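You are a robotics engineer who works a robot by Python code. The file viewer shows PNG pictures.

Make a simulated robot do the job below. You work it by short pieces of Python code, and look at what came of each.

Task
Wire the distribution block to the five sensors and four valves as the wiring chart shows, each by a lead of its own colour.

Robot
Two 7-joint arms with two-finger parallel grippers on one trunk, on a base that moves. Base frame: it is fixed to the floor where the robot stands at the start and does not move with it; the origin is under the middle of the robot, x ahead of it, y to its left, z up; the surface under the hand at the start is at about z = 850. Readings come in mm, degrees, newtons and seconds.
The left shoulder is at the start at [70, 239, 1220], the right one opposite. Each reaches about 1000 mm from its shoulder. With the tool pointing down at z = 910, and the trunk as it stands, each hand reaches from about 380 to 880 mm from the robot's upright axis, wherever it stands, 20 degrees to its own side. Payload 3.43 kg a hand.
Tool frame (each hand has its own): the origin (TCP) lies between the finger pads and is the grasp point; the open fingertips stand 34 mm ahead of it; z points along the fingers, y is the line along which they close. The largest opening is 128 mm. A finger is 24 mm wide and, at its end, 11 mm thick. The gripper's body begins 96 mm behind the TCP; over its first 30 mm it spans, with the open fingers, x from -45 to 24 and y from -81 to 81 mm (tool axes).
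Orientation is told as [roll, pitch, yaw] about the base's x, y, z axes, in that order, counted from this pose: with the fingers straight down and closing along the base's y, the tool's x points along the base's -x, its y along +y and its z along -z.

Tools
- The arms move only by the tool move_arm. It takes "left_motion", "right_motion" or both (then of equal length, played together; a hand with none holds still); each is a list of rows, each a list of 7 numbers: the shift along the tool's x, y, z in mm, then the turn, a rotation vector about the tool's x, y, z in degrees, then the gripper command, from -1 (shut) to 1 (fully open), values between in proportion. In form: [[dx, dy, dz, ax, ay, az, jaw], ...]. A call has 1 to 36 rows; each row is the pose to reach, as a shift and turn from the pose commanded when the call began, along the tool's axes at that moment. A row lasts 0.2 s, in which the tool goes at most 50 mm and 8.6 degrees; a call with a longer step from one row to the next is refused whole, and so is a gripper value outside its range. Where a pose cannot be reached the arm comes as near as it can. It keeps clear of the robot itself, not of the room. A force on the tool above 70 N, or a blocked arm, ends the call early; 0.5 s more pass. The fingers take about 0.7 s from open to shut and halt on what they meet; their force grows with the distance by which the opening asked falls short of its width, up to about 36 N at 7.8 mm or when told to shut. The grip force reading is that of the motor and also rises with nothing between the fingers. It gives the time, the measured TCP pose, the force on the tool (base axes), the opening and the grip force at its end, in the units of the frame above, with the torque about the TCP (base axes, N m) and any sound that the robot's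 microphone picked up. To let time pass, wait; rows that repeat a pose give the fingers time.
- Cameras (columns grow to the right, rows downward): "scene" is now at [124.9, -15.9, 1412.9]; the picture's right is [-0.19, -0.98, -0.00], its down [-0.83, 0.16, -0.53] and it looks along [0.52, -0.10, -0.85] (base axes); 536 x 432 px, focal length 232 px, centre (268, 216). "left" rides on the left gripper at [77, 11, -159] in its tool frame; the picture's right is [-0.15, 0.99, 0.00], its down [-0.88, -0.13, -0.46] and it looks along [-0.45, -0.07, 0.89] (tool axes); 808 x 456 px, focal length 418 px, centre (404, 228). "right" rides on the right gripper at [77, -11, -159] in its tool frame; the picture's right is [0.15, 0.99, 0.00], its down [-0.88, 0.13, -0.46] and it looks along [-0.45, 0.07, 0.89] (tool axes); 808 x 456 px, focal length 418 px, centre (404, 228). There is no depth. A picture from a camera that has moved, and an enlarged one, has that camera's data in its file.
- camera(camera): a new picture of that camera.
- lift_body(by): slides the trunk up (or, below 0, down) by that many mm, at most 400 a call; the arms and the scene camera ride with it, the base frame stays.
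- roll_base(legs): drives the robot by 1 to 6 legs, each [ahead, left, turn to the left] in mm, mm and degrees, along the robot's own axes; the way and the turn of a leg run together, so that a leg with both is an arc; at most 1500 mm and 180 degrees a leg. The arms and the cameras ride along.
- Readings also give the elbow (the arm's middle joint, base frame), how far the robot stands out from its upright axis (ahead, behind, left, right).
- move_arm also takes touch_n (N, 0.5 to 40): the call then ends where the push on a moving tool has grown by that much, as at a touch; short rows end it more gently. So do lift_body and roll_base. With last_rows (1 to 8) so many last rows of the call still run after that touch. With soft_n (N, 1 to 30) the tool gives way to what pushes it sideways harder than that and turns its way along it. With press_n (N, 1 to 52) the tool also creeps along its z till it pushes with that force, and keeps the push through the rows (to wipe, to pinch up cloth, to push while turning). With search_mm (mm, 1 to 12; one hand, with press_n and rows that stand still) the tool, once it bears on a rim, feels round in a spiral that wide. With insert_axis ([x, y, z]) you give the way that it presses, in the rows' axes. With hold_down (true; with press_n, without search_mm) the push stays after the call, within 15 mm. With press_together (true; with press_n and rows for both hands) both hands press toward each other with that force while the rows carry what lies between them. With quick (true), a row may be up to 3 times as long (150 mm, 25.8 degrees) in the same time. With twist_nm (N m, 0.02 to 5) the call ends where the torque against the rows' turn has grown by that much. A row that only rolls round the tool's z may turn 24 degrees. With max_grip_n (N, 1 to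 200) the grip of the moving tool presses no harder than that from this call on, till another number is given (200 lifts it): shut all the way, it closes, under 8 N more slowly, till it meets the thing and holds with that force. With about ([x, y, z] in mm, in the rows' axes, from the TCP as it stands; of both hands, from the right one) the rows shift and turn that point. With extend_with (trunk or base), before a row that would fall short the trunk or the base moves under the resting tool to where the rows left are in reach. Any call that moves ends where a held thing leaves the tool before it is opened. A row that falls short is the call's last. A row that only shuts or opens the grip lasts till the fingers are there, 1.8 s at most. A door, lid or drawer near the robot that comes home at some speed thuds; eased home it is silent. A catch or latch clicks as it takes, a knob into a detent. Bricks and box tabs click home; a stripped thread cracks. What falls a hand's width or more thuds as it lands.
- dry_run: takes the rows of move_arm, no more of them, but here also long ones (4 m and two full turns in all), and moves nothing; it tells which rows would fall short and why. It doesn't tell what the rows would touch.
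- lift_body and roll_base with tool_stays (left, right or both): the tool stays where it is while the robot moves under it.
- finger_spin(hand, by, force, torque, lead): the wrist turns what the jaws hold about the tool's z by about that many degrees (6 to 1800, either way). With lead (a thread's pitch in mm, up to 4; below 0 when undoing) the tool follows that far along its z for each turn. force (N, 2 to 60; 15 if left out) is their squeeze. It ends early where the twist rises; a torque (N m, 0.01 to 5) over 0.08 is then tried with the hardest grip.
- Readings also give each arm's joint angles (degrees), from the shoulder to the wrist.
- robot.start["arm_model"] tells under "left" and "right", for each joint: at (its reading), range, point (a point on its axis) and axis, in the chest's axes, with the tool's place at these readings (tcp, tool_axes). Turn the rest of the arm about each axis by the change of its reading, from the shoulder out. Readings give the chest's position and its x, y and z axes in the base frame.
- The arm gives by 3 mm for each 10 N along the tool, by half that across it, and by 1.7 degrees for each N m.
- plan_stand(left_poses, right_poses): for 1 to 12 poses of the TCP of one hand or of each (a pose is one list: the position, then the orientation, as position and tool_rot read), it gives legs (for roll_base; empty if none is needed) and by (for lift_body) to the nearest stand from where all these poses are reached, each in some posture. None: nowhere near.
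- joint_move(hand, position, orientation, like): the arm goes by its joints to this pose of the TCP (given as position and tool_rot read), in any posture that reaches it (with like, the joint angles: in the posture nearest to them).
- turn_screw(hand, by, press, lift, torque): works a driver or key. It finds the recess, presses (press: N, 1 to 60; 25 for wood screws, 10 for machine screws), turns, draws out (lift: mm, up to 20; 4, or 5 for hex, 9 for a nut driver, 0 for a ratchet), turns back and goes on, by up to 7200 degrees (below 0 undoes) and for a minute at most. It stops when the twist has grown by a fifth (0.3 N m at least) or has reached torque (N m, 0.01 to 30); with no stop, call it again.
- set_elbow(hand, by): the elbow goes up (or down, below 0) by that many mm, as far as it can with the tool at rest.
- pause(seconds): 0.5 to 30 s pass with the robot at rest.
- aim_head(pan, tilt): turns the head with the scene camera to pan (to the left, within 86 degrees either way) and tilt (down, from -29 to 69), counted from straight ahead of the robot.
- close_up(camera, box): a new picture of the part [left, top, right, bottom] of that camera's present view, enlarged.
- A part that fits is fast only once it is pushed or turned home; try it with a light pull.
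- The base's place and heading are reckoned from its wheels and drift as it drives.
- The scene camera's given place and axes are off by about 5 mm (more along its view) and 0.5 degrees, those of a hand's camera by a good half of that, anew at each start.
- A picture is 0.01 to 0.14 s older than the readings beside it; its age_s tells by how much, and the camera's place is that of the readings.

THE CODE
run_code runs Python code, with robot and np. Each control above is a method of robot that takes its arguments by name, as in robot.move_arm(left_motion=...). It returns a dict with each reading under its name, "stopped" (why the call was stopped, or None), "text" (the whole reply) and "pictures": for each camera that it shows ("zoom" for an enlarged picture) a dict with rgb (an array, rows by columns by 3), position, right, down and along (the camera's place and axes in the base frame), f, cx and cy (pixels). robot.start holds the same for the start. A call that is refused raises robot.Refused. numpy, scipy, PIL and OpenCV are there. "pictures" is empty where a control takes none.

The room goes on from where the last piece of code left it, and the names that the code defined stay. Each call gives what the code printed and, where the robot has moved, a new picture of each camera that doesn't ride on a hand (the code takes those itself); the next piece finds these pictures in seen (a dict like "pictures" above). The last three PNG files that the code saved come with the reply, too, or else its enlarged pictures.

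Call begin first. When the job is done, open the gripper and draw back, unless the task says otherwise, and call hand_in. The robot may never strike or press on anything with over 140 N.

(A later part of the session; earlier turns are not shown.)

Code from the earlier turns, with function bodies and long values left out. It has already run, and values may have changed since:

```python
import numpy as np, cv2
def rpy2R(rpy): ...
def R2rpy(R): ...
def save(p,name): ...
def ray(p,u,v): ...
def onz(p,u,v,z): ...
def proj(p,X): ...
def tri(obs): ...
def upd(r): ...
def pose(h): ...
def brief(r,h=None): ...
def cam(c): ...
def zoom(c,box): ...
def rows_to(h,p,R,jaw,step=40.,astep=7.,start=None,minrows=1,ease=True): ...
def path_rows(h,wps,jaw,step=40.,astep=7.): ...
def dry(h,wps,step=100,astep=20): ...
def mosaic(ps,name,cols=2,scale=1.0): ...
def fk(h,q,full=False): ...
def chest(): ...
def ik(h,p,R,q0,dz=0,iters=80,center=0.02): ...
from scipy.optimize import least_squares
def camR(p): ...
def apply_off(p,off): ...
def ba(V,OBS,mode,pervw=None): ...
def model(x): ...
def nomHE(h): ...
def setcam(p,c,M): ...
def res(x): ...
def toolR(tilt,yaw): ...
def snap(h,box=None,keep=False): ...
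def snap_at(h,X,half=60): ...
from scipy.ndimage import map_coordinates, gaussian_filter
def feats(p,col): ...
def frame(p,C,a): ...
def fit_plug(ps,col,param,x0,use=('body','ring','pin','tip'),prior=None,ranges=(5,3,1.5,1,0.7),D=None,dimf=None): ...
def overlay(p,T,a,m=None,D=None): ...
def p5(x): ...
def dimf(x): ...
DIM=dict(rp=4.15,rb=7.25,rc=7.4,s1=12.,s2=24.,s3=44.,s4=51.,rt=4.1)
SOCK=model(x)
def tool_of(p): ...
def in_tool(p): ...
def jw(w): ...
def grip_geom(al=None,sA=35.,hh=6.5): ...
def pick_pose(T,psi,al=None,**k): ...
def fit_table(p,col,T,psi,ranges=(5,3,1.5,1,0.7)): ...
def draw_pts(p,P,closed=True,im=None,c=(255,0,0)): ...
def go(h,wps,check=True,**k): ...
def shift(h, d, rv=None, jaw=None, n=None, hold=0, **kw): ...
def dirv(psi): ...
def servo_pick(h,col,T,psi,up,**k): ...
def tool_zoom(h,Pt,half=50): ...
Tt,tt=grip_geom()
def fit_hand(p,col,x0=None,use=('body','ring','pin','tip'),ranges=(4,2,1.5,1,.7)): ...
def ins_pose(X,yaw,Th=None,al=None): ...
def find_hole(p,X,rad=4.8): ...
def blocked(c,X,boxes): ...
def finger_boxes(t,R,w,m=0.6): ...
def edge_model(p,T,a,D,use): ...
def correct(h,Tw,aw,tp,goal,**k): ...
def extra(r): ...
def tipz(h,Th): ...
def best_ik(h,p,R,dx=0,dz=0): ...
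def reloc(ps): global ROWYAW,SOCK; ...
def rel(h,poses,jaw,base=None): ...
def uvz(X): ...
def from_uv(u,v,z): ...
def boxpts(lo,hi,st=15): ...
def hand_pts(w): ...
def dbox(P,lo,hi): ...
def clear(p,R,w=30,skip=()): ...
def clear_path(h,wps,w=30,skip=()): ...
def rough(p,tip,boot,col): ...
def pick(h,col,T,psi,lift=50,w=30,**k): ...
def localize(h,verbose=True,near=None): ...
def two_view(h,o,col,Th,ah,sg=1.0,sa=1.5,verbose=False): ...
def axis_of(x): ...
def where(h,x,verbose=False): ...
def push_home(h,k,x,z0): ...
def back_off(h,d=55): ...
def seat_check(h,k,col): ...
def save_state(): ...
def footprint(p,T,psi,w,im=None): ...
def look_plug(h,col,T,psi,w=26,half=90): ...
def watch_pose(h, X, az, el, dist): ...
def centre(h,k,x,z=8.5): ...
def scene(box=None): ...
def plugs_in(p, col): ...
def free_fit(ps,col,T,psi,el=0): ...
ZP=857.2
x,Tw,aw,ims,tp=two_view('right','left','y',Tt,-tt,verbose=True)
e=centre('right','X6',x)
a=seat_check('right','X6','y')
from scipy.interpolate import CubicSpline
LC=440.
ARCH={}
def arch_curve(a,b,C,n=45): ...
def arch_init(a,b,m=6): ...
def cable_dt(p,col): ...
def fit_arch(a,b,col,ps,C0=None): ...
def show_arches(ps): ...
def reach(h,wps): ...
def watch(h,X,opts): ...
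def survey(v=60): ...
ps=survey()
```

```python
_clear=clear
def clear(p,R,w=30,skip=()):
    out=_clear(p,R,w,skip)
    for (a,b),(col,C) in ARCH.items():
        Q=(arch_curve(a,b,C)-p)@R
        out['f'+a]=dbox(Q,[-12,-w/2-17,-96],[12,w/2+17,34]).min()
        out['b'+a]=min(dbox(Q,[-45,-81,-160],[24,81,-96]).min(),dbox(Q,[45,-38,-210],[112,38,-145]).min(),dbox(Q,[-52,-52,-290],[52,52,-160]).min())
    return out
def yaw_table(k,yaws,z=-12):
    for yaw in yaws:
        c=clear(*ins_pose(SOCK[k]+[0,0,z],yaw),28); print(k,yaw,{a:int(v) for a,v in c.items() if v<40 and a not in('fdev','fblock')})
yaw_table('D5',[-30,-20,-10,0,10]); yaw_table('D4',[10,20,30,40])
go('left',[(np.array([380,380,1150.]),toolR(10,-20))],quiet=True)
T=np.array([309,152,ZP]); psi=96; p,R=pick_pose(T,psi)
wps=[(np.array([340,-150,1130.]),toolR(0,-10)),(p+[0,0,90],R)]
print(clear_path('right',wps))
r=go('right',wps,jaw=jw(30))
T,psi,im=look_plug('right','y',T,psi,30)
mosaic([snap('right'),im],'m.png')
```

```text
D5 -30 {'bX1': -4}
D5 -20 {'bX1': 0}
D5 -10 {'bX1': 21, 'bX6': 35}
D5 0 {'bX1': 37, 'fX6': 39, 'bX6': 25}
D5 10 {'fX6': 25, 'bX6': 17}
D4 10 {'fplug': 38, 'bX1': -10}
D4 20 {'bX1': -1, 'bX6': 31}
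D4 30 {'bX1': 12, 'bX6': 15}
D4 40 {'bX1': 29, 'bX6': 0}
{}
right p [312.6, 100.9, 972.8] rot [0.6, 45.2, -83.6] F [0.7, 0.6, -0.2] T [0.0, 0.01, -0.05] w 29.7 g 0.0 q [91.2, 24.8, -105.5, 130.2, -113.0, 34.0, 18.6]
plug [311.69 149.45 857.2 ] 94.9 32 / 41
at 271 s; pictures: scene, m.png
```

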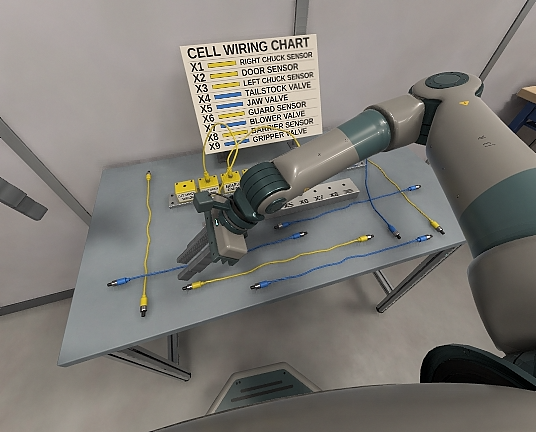

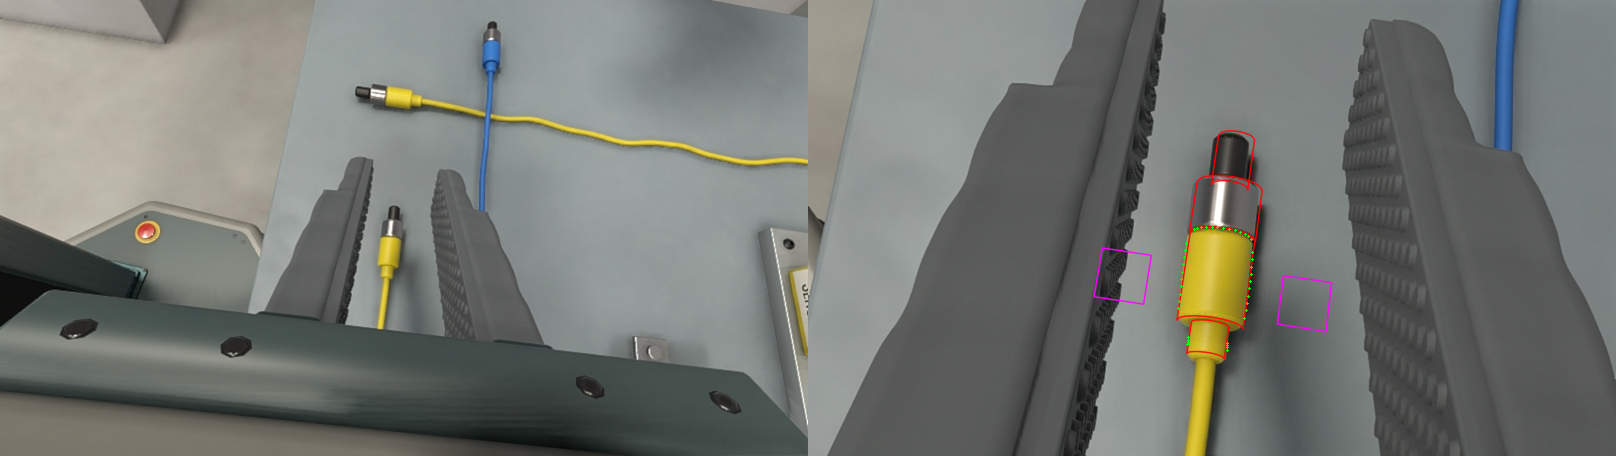

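```python
def fit_table(p,col,T,psi,ranges=(5,3,1.5,1,0.7)):
    par=lambda x:p5([x[0],x[1],ZP,x[2],0])
    x,info=fit_plug([p],col,par,[T[0],T[1],psi,0],use=('body','ring','boot'),ranges=ranges,dimf=lambda x:dict(DIM,rb=DIM['rb']+x[3],rt=DIM['rt']+x[3]),prior=lambda x:[x[3]/0.15])
    return np.array([x[0],x[1],ZP]),x[2],info
T,psi,im=look_plug('right','y',T,psi,30)
im=pick('right','y',T,psi,w=28,lift=70)
wps=[(np.array([380,-20,1010.]),toolR(-10,-45)),ins_pose(from_uv(-170,25,960),0),ins_pose(SOCK['D5']+[-40,10,45],0),ins_pose(SOCK['D5']+[0,0,15],0)]
print(clear_path('right',wps,14))
r=go('right',wps,step=20,astep=6)
watch('left',SOCK['D5']+[0,0,20],[(125,35,520),(120,40,520),(130,40,540)])
x,Tw,aw,ims,tp=two_view('right','left','y',Tt,-tt,verbose=True); print(Tw-SOCK['D5'])
mosaic(ims+[snap('right'),snap('left')],'m.png')
```

```text
plug [311.09 149.31 857.2 ] 95.8 41 / 41
plug [309.35 150.77 857.2 ] 96.1 40 / 41 move [ -1.73   0.18 -26.06] [-0.31 -0.2   0.11]
plug [310.81 151.15 857.2 ] 95.3 39 / 41 move [-0.43  0.3  -6.87] [ 0.38  0.1  -0.8 ]
touch True corner z 850.8 [1.0, -0.3, -0.6]
grip 13.1 36.3 [-0.2, -0.2, -0.4]
lifted 13.1 [-0.3, 0.2, -0.4]
{'fdev': 33, 'bX1': 35, 'fX6': 42, 'bX6': 45}
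right p [640.1, -146.7, 972.8] rot [-0.5, -44.9, 0.2] F [0.4, -0.6, 0.2] T [0.02, 0.03, 0.03] w 13.1 g 35.9 q [107.0, 28.3, -126.7, 109.6, -137.5, 58.6, -75.7]
watch left 125 35 520 [ 497.21   70.98 1132.49]
loc right ['D4', 'D5', 'D6', 'D7'] [ 0.47  0.75  0.03 -0.03  0.01  0.03] rms 0.02
loc left ['X2', 'X3', 'X4', 'D4', 'X5'] [ 0.6  -0.48 -0.1   0.11  0.05  0.  ] rms 0.04
in hand [16.83  0.27 53.29 44.45  0.26] G [-8.15  0.11 28.78] 47 / 51 0.08 world [ 665.5  -149.66  922.96] [ 0.6 -0. ]
[ 1.87 -0.19 15.52]
at 290 s; pictures: scene, m.png
```

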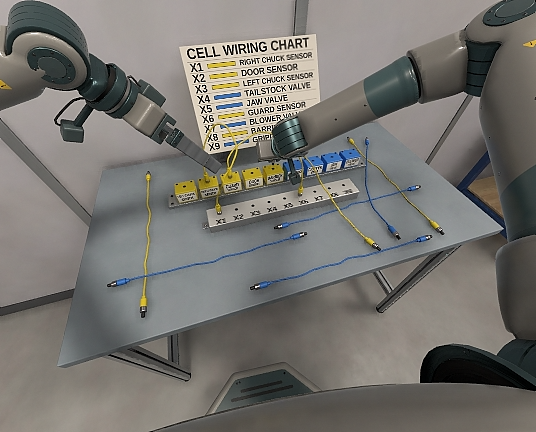

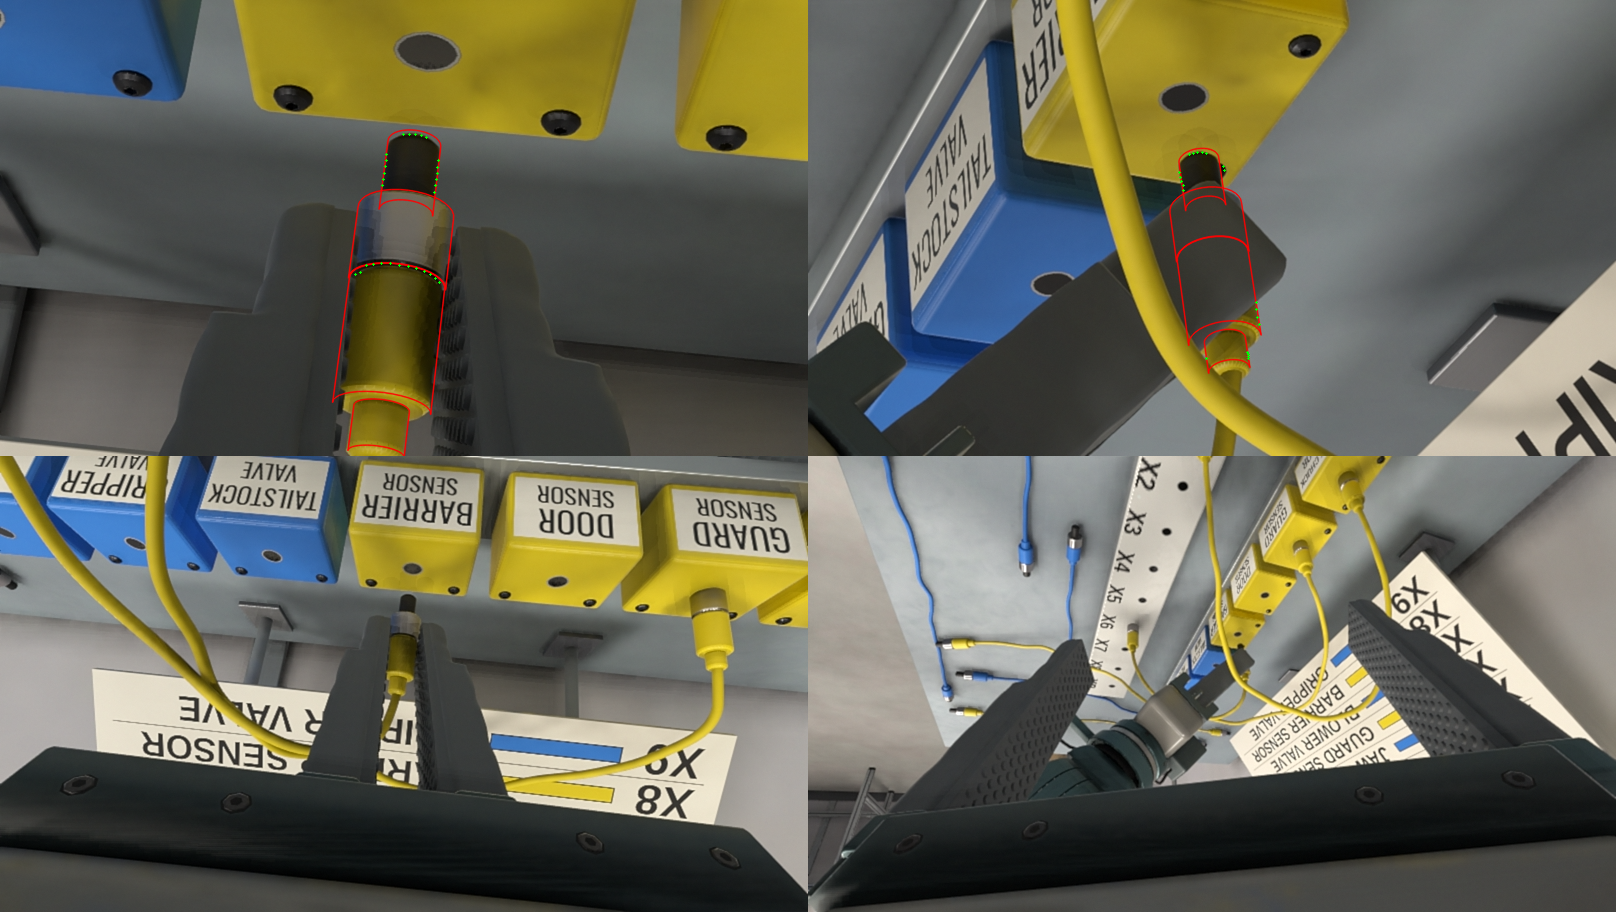

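```python
e=centre('right','D5',x)
push_home('right','D5',x,e[2]); back_off('right')
a=seat_check('right','D5','y'); back_off('right',80)
go('left',[(np.array([380,380,1150.]),toolR(10,-20))],quiet=True)
go('right',[(np.array([420,-200,1130.]),toolR(20,10)),(np.array([360,-370,1060.]),toolR(0,25))],quiet=True,jaw=1.0); shift('right',[0,0,0],hold=1)
pf,oh=localize('right')
z=scene([170,110,400,290])
mosaic([a,z,pf],'m.png')
```

```text
off [-0.67  0.64  9.58] [ 0.1 -0.4] holes 3
off [-0.58  0.29  9.42] [ 0.  -0.4] holes 3
off [-0.69  0.13  9.36] [ 0.1 -0.4] holes 3
off [0.45 0.17 9.39] [ 0.2 -0.4] holes 3
fed [ 0.33  0.05 -1.95] [-0.5, -1.6, 0.2] touch None
  push [ 0.31  0.01 -2.01] [-0.34, 0.34, 0.67] 
  push [ 0.38  0.02 -3.25] [0.0, 0.9, 2.89] 
  push [ 0.35  0.03 -5.68] [-1.5, 0.56, 3.56] 
  push [ 0.24  0.02 -6.24] [-1.87, -0.4, 5.15] 
  push [ 0.31 -0.01 -6.84] [-0.87, -0.64, 7.31] 
  push [ 0.35  0.06 -7.41] [-0.7, -1.42, 8.45] 
  push [ 0.38  0.05 -8.26] [-1.32, -0.5, 11.54] 
  push [  0.37   0.08 -11.02] [-0.67, 0.51, 8.5] snap
  push [  0.38   0.06 -12.29] [-0.81, 0.43, 10.23] 
  push [  0.48   0.07 -12.34] [-2.39, -0.03, 14.25] 
pull [-0.09, -0.46, -6.88] depth [  0.26   0.07 -12.19] 
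backed [-0.3, 0.2, 0.2] 
backed [0.8, -0.4, -0.1] 
loc right ['X8', 'X9'] [-0.22 -0.07 -0.07  0.01 -0.04  0.01] rms 0.03
at 317 s; pictures: scene, m.png
```

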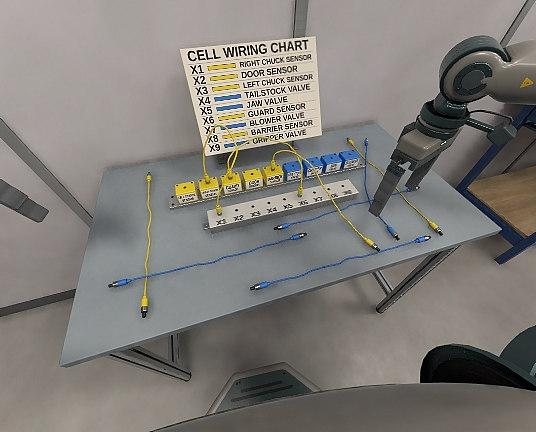

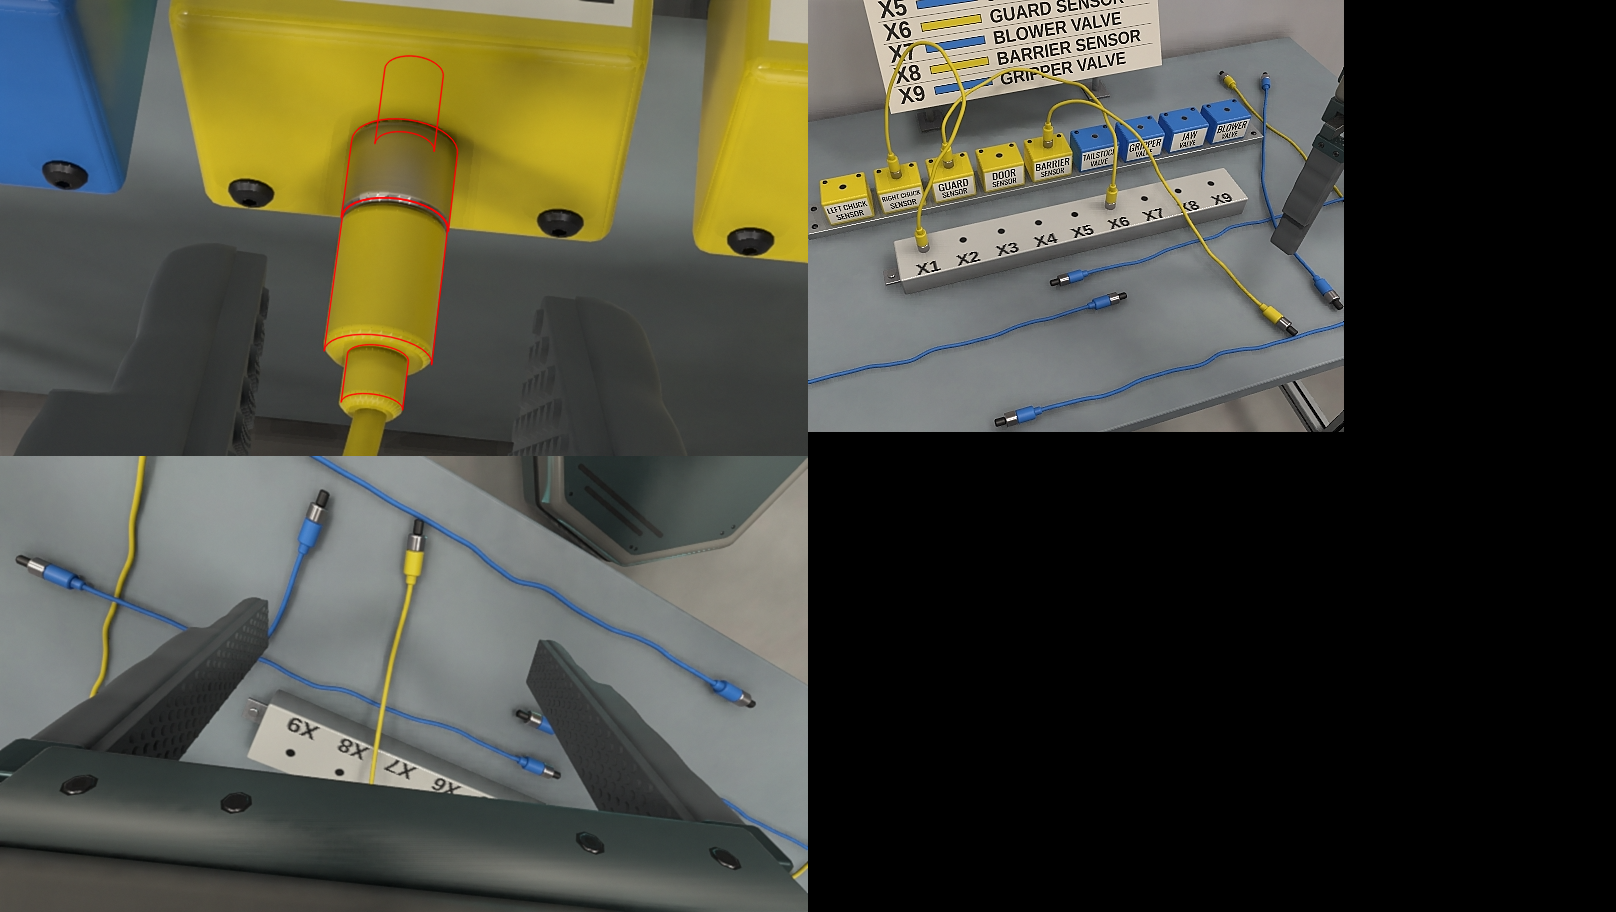

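```python
T,psi,im=rough(pf,(419,63),(412,128),'y'); p,R=pick_pose(T,psi)
wps=[(p+[0,0,90],R),(p,R),(p+[0,0,60],R),(np.array([440,-360,1010.]),toolR(0,35)),ins_pose(SOCK['X8']+[-10,-10,55],35),ins_pose(SOCK['X8']+[0,0,-12],35)]
print(dry('right',wps)['text'],clear_path('right',wps,14))
go('right',[(p+[0,0,90],R)],jaw=jw(28),quiet=True)
im=pick('right','y',T,psi,w=28,lift=70)
wps=[(np.array([440,-370,1010.]),toolR(0,35)),ins_pose(SOCK['X8']+[-10,-10,55],35),ins_pose(SOCK['X8']+[0,0,15],35)]
r=go('right',wps,step=20,astep=6)
watch('left',SOCK['X8']+[0,0,20],[(130,35,520),(125,35,560),(130,40,580)])
x,Tw,aw,ims,tp=two_view('right','left','y',Tt,-tt,verbose=True); print(Tw-SOCK['X8'])
mosaic(ims+[snap('right'),snap('left')],'m.png')
```

```text
plug [ 321.95 -384.07  857.2 ] -153.9 41 / 41
every row is in reach {'fblock': 6, 'bblock': 53, 'bX6': 52}
plug [ 322.75 -383.55  857.2 ] -154.1 41 / 41 move [ -0.72   0.17 -25.78] [ 0.1  -0.1  -0.27]
plug [ 321.6  -384.58  857.2 ] -154.4 34 / 41 move [-1.01 -0.09 -5.53] [ 0.08 -0.16 -0.43]
touch True corner z 850.1 [-0.1, -0.1, 0.1]
grip 13.3 35.6 [-0.9, -0.4, -0.5]
lifted 13.3 [0.5, 0.5, -0.6]
right p [536.5, -332.3, 949.0] rot [0.2, -44.9, 35.1] F [0.0, -0.3, 0.9] T [-0.02, 0.01, -0.03] w 13.3 g 35.4 q [96.4, 71.1, -114.7, 116.1, -112.1, 28.6, -158.9]
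watch left 130 35 520 [ 374.69 -112.93 1107.39]
loc right ['X5', 'X7', 'X8', 'X9', 'D9'] [-0.51  0.57  0.07 -0.01  0.03  0.02] rms 0.04
loc left ['X4', 'D4', 'X5', 'X7', 'X8'] [ 0.2  -0.48  0.95  0.02  0.01 -0.04] rms 0.08
in hand [17.08  0.12 53.15 44.45  0.07] G [-7.91  0.07 28.64] 59 / 61 0.08 world [ 558.45 -319.07  897.83] [0.6 0.2]
[-1.24 -1.04 15.49]
at 337 s; pictures: scene, m.png
```

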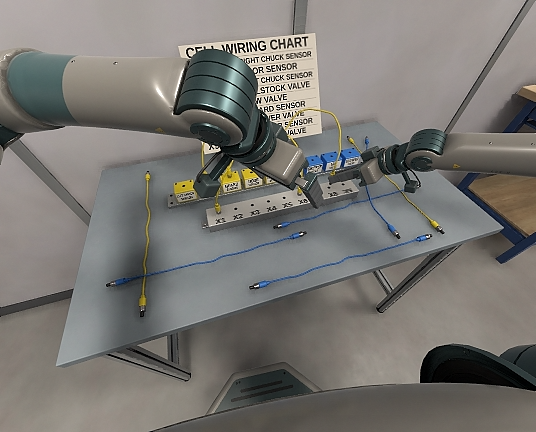

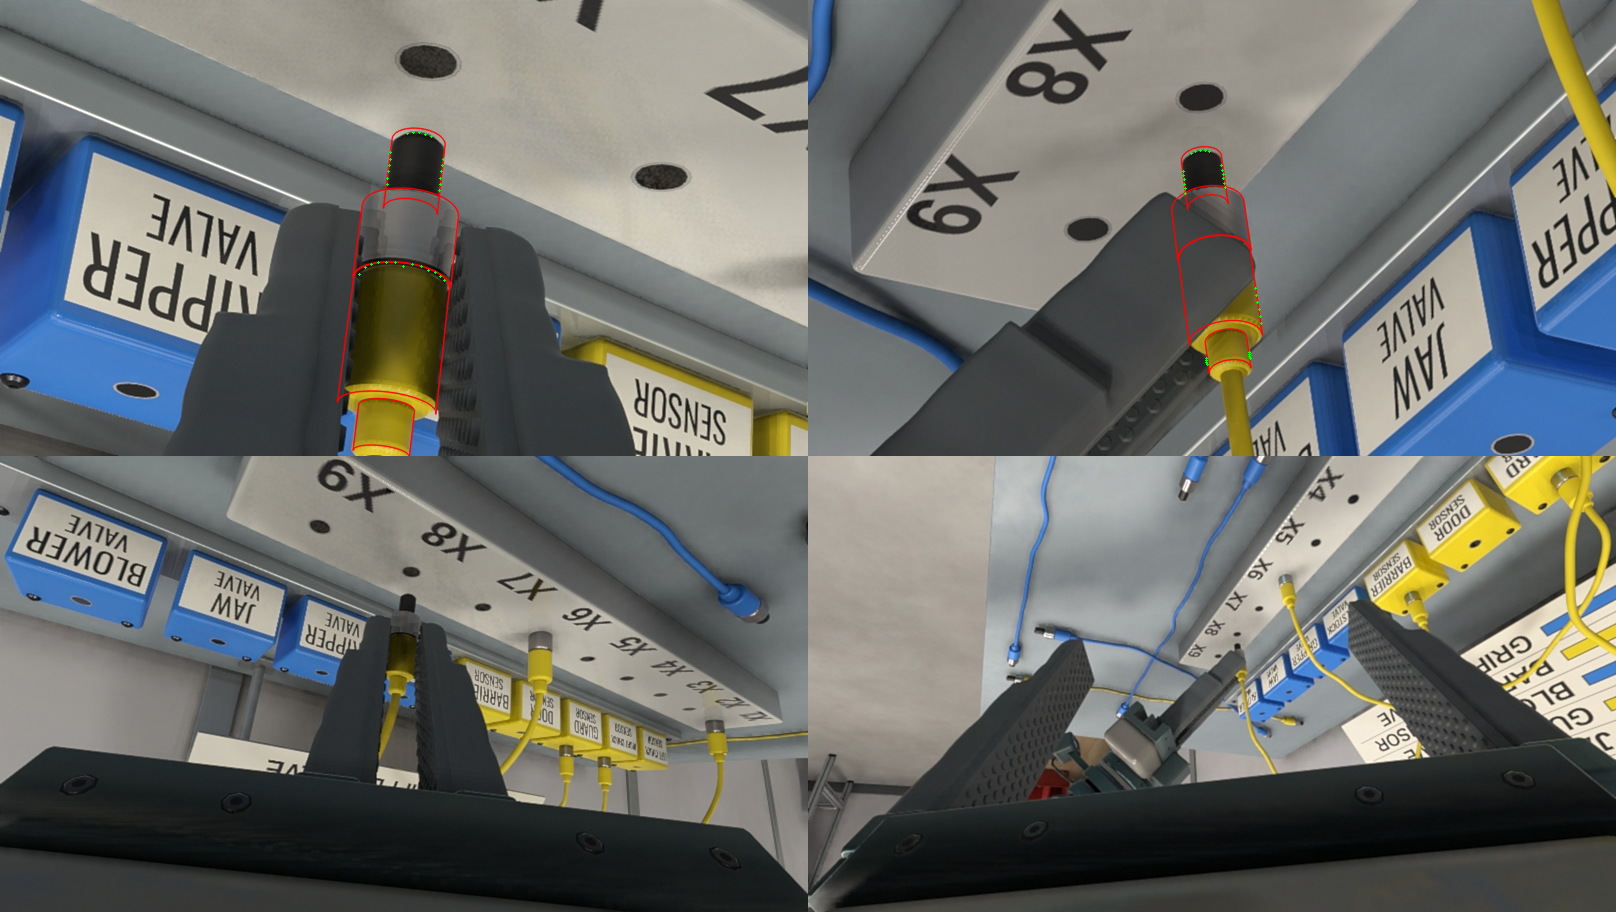

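```python
e=centre('right','X8',x)
push_home('right','X8',x,e[2]); back_off('right')
a=seat_check('right','X8','y'); back_off('right',40)
go('left',[(np.array([380,200,1170.]),toolR(25,-40))],quiet=True)
go('right',[(np.array([430,-420,1130.]),toolR(25,35))],quiet=True)
ps=survey(0)
fit_arch('X1','D2','y',ps,ARCH[('X1','D2')][1]); fit_arch('X6','D3','y',ps,ARCH[('X6','D3')][1]); fit_arch('X8','D5','y',ps)
mosaic(show_arches(ps)+[a],'m.png')
```

```text
off [-0.79  0.26  8.55] [0.2 0.2] holes 6
off [0.23 0.43 8.13] [0.2 0.2] holes 4
fed [ 0.13  0.06 -2.67] [0.9, -2.1, 2.0] None None
  push [-0.07 -0.05 -3.54] [-0.6, -2.29, 3.17] 
  push [-0.04 -0.04 -5.62] [0.51, -2.94, 3.66] 
  push [ 0.02 -0.02 -6.41] [-0.75, -2.54, 6.14] 
  push [ 0.11  0.   -7.04] [-0.98, -1.91, 7.71] 
  push [-0.01 -0.05 -7.56] [-1.33, -2.07, 9.79] 
  push [  0.07   0.03 -10.63] [-1.51, -1.61, 10.35] snap
  push [  0.02  -0.04 -12.22] [-0.02, -1.57, 8.79] 
  push [  0.01  -0.04 -12.23] [-1.49, -3.48, 12.25] 
pull [0.32, 0.24, -4.21] depth [ -0.05  -0.08 -12.15] 
backed [-0.5, 1.1, 0.1] 
backed [-0.5, -0.1, -0.9] 
Traceback (most recent call last):
  File "code50", line 6, in <module>
    go('right',[(np.array([430,-420,1130.]),toolR(25,35))],quiet=True)
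    ~~^^^^^^^^^^^^^^^^^^^^^^^^^^^^^^^^^^^^^^^^^^^^^^^^^^^^^^^^^^^^^^^^
  File "code20", line 6, in go
    if 'every row is in reach' not in t: raise RuntimeError(t)
                                         ^^^^^^^^^^^^^^^^^^^^^
RuntimeError: right hand would fall short: row 2, 3 (row 2: joint 7 at its end (1 is at the shoulder); short by 36.0 mm and 4.0 degrees; another posture of the arm reaches the last pose; with extend_with the robot looks for a place from which the rows are in reach)
at 358 s; pictures: scene, 679_zoom.png
```

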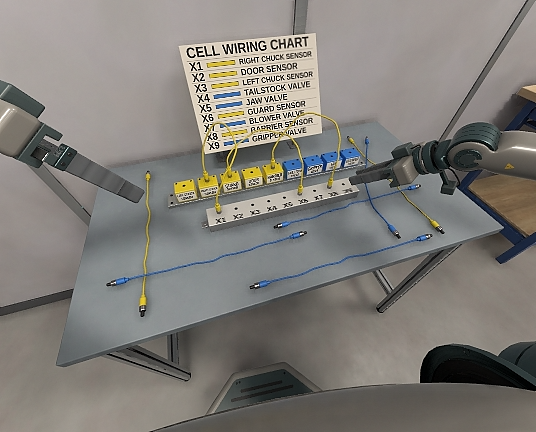

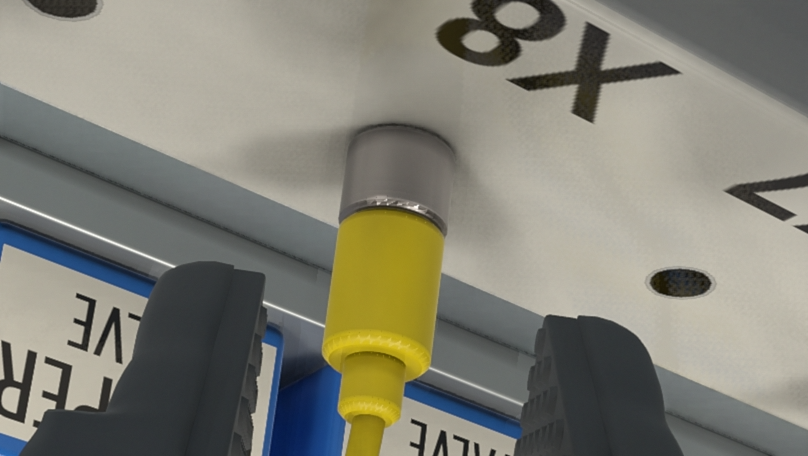

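```python
go('right',[(np.array([420,-380,1130.]),toolR(20,10))],quiet=True)
ps=survey(0)
fit_arch('X1','D2','y',ps,ARCH[('X1','D2')][1]); fit_arch('X6','D3','y',ps,ARCH[('X6','D3')][1]); fit_arch('X8','D5','y',ps)
mosaic(show_arches(ps)+[a],'m.png')
yaw_table('D4',[20,30,40]); yaw_table('D6',[-10,10,30,50,70,85,96,106]);yaw_table('D7',[10,30,50,70,85,96])
```

```text
watch left 130 28 540 [ 402.85   81.19 1179.28]
watch right -135 35 500 [ 420.92 -334.29 1195.74]
X1 D2 cost 50.3
[[-112, 186, 978], [-95, 148, 1025], [-60, 124, 1069], [-9, 143, 1094], [20, 185, 1063], [13, 211, 1007]]
X6 D3 cost 44.3
[[-96, -61, 975], [-42, -64, 1006], [14, -43, 1016], [51, 7, 1020], [52, 68, 1010], [25, 121, 991]]
X8 D5 cost 143.3
[[-110, -168, 981], [-77, -179, 1033], [-33, -159, 1073], [3, -109, 1079], [21, -63, 1044], [13, -21, 1001]]
D4 20 {'fplug': 30, 'bX1': -1, 'bX6': 35}
D4 30 {'fplug': 25, 'bX1': 13, 'bX6': 20, 'fX8': 36}
D4 40 {'fplug': 18, 'bX1': 29, 'bX6': 7, 'fX8': 30, 'bX8': 37}
D6 -10 {'fplug': 29, 'fX6': -9, 'bX6': 27, 'fX8': 38}
D6 10 {'fplug': 38, 'fX6': -10, 'bX6': 27, 'bX8': 11}
D6 30 {'fX6': 3, 'bX6': 35, 'fX8': 35, 'bX8': -17}
D6 50 {'fX6': 24, 'fX8': 35, 'bX8': -24}
D6 70 {'fX8': 31, 'bX8': -22}
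D6 85 {'bchart': 34, 'fX8': 38, 'bX8': -28}
D6 96 {'bchart': 14, 'bX8': -21}
D6 106 {'fchart': 31, 'bchart': -1, 'bX8': -10}
D7 10 {'bX6': 32, 'fX8': -1, 'bX8': -3}
D7 30 {'fX8': 0, 'bX8': -6}
D7 50 {'fX8': 6, 'bX8': -3}
D7 70 {'fX8': 34, 'bX8': 6}
D7 85 {'bX8': 19}
D7 96 {'bchart': 34, 'bX8': 32}
at 366 s; pictures: scene, m.png
```

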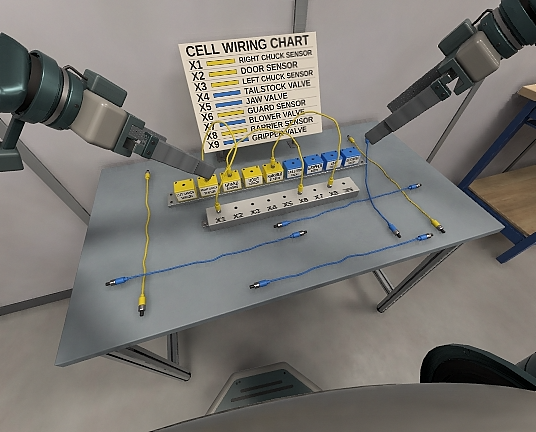

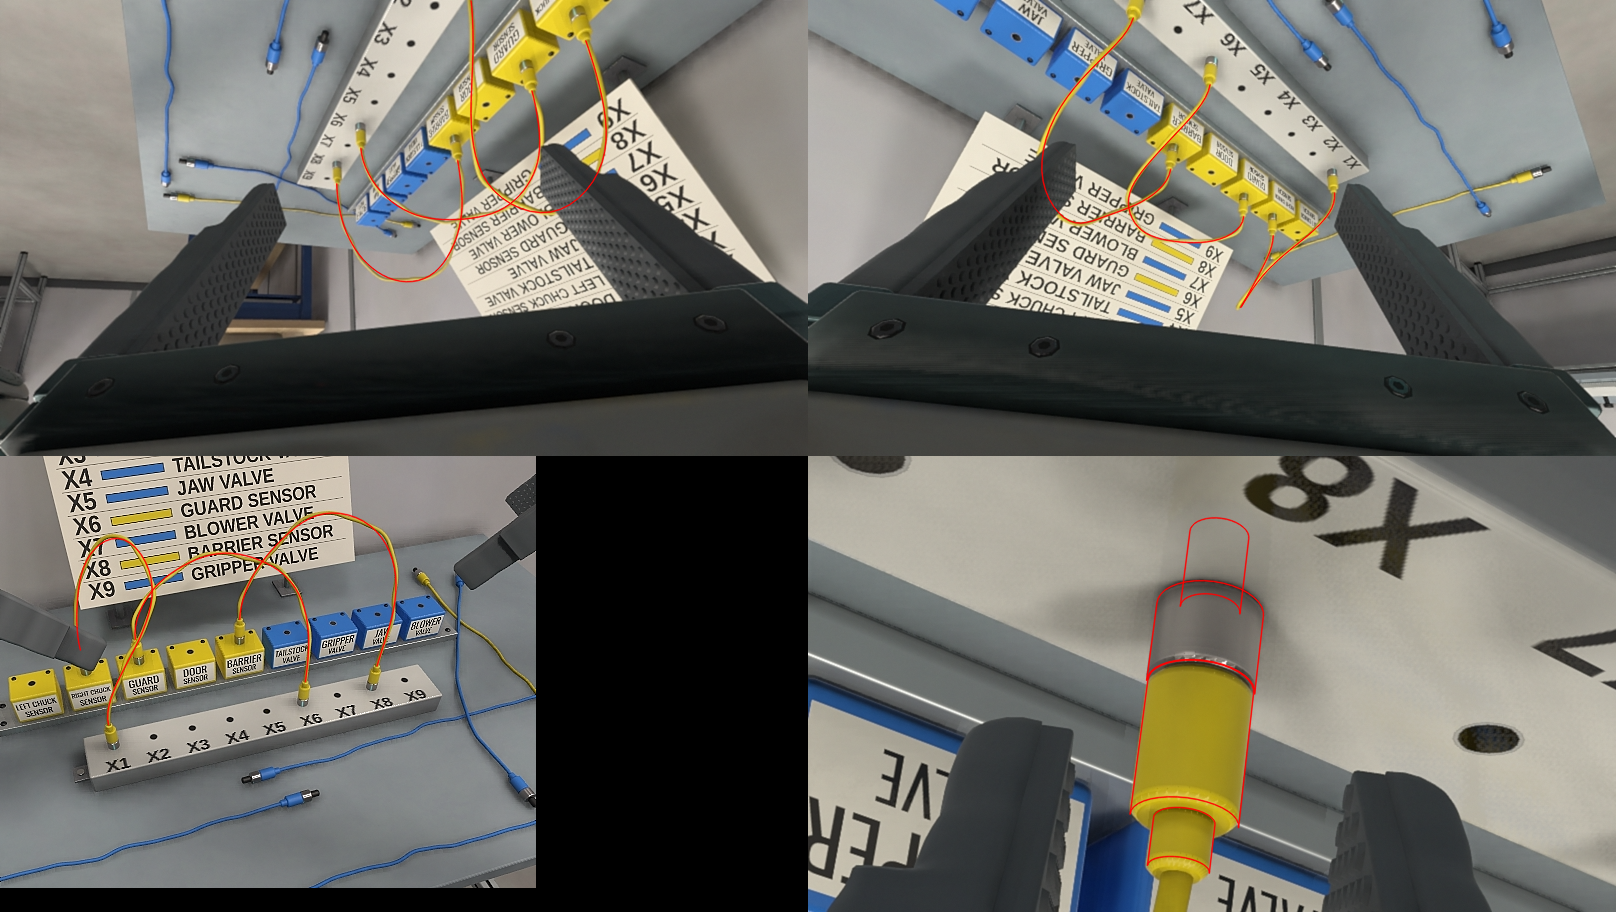

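```python
go('left',[(np.array([380,420,1170.]),toolR(10,-20)),(np.array([450,560,1170.]),toolR(0,-10))],quiet=True)
T=np.array([356,335,ZP]); psi=95.6; p,R=pick_pose(T,psi)
wps=[(np.array([340,-150,1160.]),toolR(0,-10)),(np.array([330,50,1100.]),toolR(-30,-70)),(p+[0,0,90],R)]
print(clear_path('right',wps))
r=go('right',wps,jaw=jw(30))
T,psi,im=look_plug('right','b',T,psi,28)
mosaic([snap('right'),im],'m.png')
```

```text
{}
right p [362.8, 284.6, 973.5] rot [-0.1, 45.2, -84.6] F [0.2, -0.2, 0.7] T [-0.03, -0.01, -0.02] w 30.2 g 0.1 q [81.6, 2.0, -92.0, 102.9, -104.7, 44.8, 8.1]
plug [355.48 335.63 857.2 ] 95.9 39 / 41
at 376 s; pictures: scene, m.png
```

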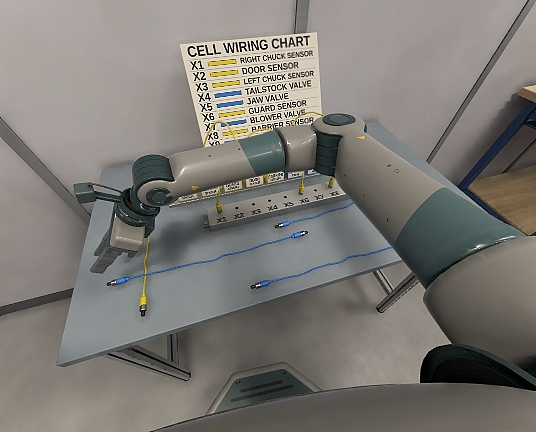

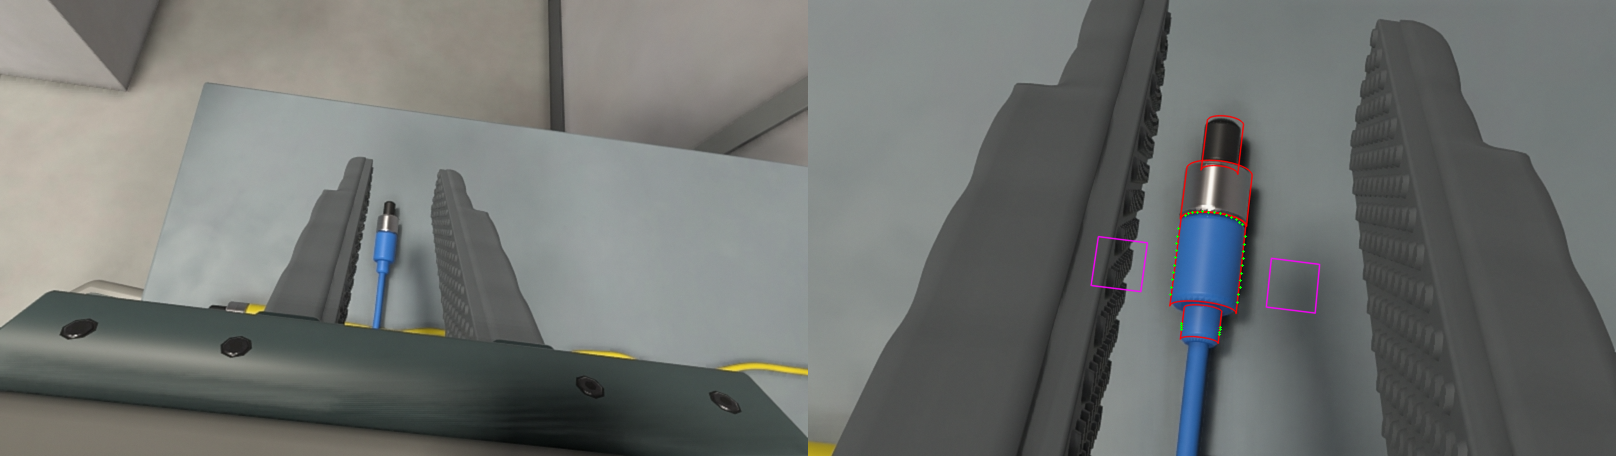

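```python
def place(h,T,psi,up=25):
    p,R=pick_pose(T,psi)
    go(h,[(p+[0,0,up],R),(p+[0,0,5],R)],step=15,astep=5,quiet=True)
    r=shift(h,[0,0,-10],n=10,touch_n=2.5); print('set down',bool(r['stopped']),pose(h)[0]-p)
    shift(h,[0,0,0.5]); shift(h,[0,0,0],jaw=jw(30),hold=2); r=shift(h,[0,0,70],n=4,hold=1); print(r.get('heard'))
im=pick('right','b',T,psi,w=28,lift=25)
place('right',np.array([415,212,ZP]),70)
a=snap('right')
go('right',[(np.array([330,0,1100.]),toolR(-30,-70)),(np.array([350,-300,1160.]),toolR(0,-10))],quiet=True)
mosaic([a,scene([110,110,400,330])],'m.png')
```

```text
plug [355.83 335.22 857.2 ] 95.7 38 / 41 move [ -0.1    0.51 -26.75] [-0.   -0.01 -0.31]
plug [355.94 335.4  857.2 ] 96.1 37 / 41 move [-1.04 -0.21 -5.43] [0.02 0.02 0.29]
touch True corner z 849.9 [0.2, 0.0, 0.9]
grip 13.0 36.0 [0.4, 0.1, 0.5]
lifted 13.0 [-0.6, 0.2, -0.9]
set down True [-2.51 -0.59 -1.63]
None
at 398 s; pictures: scene, m.png
```

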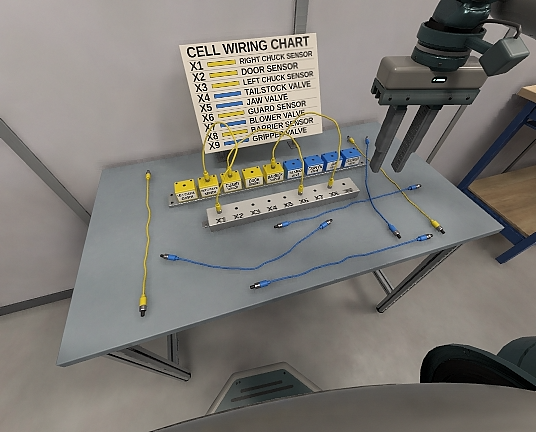

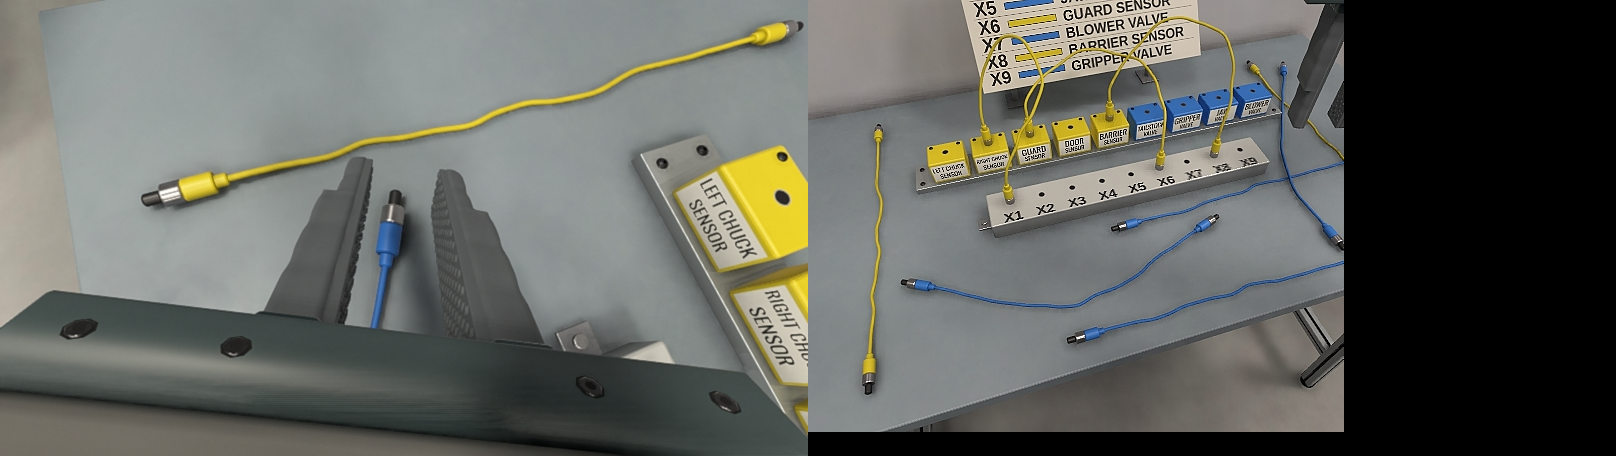

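```python
T=np.array([802,295,ZP]); psi=6; p,R=pick_pose(T,psi)
go('left',[(np.array([550,400,1150.]),toolR(0,90)),(np.array([650,320,1100.]),toolR(-10,180)),(p+[0,0,90],R)],jaw=jw(30))
T,psi,im=look_plug('left','y',T,psi,28); save(im,'m.png')
p,R=pick_pose(T,psi)
for yaw in(15,25,30):
    wps=[(p,R),(p+[0,0,70],R),(np.array([600,320,1080.]),toolR(-20,130)),(np.array([420,220,1100.]),toolR(10,50)),ins_pose(from_uv(-190,20,980),yaw),ins_pose(SOCK['D4']-40*dirv(yaw)+[0,0,45],yaw),ins_pose(SOCK['D4']+[0,0,-12],yaw)]
    print(yaw,dry('left',wps)['text'],clear_path('left',wps,14))
```

```text
left p [751.4, 287.3, 972.6] rot [0.1, 44.9, -173.7] F [0.4, -0.3, 0.5] T [-0.04, 0.03, -0.01] w 30.1 g 0.0 q [89.4, 39.8, -99.8, 86.8, -132.3, 57.0, 69.7]
plug [794.97 296.36 857.2 ] 6.4 40 / 41
15 every row is in reach {'fdev': 6, 'fplug': 40, 'bdev': 21, 'fX1': 48, 'bX1': -6, 'fX6': 51, 'bX6': 44, 'fX8': 49}
25 every row is in reach {'fdev': 6, 'fplug': 35, 'bdev': 21, 'bX1': 6, 'fX6': 52, 'bX6': 27, 'fX8': 46, 'bX8': 60}
30 left hand would fall short: row 15, 16, 17, 18 (row 15: the arm would meet the other arm; short by 7.0 mm and 1.0 degrees; another posture of the arm reaches the last pose; with extend_with the robot looks for a place from which the rows are in reach) {'fdev': 6, 'fplug': 33, 'bdev': 21, 'bX1': 13, 'fX6': 52, 'bX6': 21, 'fX8': 44, 'bX8': 52}
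at 406 s; pictures: scene, m.png
```

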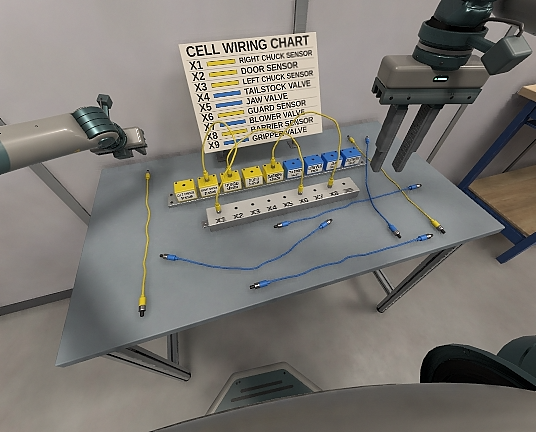

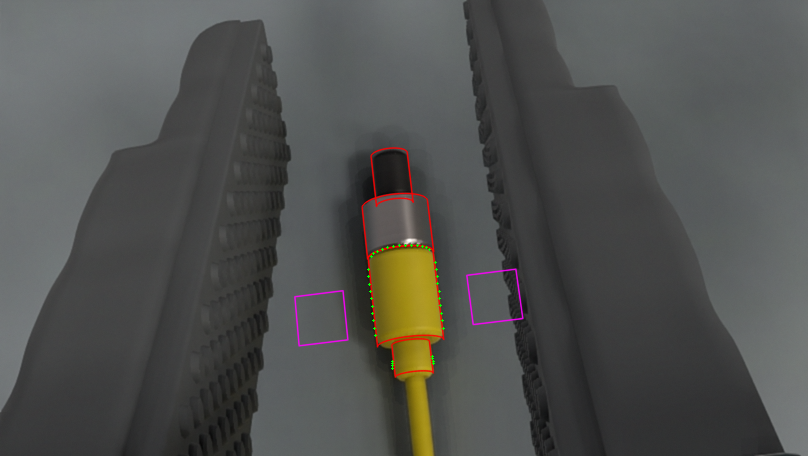

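```python
go('right',[(np.array([400,-520,1160.]),toolR(0,0))],quiet=True)
im=pick('left','y',T,psi,w=28,lift=60)
def grip_pose(G,tilt,yaw):
    R=toolR(tilt,yaw); return np.array(G,float)-R@(Tt-35*tt),R
wps=[grip_pose([700,300,1020],-35,180),grip_pose([590,270,1130],-10,130),grip_pose([470,130,1150],15,70),grip_pose([440,-60,1070],35,35),ins_pose(from_uv(-150,15,980),27)]
print(clear_path('left',wps,14))
r=go('left',wps[:3],step=20,astep=6); a=scene([90,60,400,330])
r=go('left',wps[3:],step=20,astep=6); b=scene([90,60,400,330])
mosaic([a,b,snap('left')],'m.png')
```

```text
plug [794.25 296.22 857.2 ] 6.3 39 / 41 move [  0.08  -0.31 -25.81] [ 0.01 -0.21  0.09]
plug [793.49 295.78 857.2 ] 5.9 40 / 41 move [-1.08 -0.09 -4.85] [-0.01  0.24 -0.76]
touch True corner z 849.7 [0.0, 1.1, 0.4]
grip 13.3 36.2 [-0.1, 0.1, -0.3]
lifted 13.3 [-1.0, 0.4, 0.0]
{}
left p [464.4, 116.6, 1177.8] rot [-0.3, -15.4, 70.3] F [-0.5, 0.1, -0.2] T [-0.03, -0.01, 0.0] w 13.3 g 36.0 q [120.1, 23.6, -99.5, 104.3, -71.4, 99.3, -32.7]
left p [488.0, -165.4, 1031.0] rot [-0.1, -45.1, 27.0] F [-0.2, 1.0, 0.1] T [-0.01, 0.02, 0.0] w 13.3 g 36.2 q [111.3, -19.4, -112.3, 89.6, -102.2, 92.2, -45.7]
at 429 s; pictures: scene, m.png
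```

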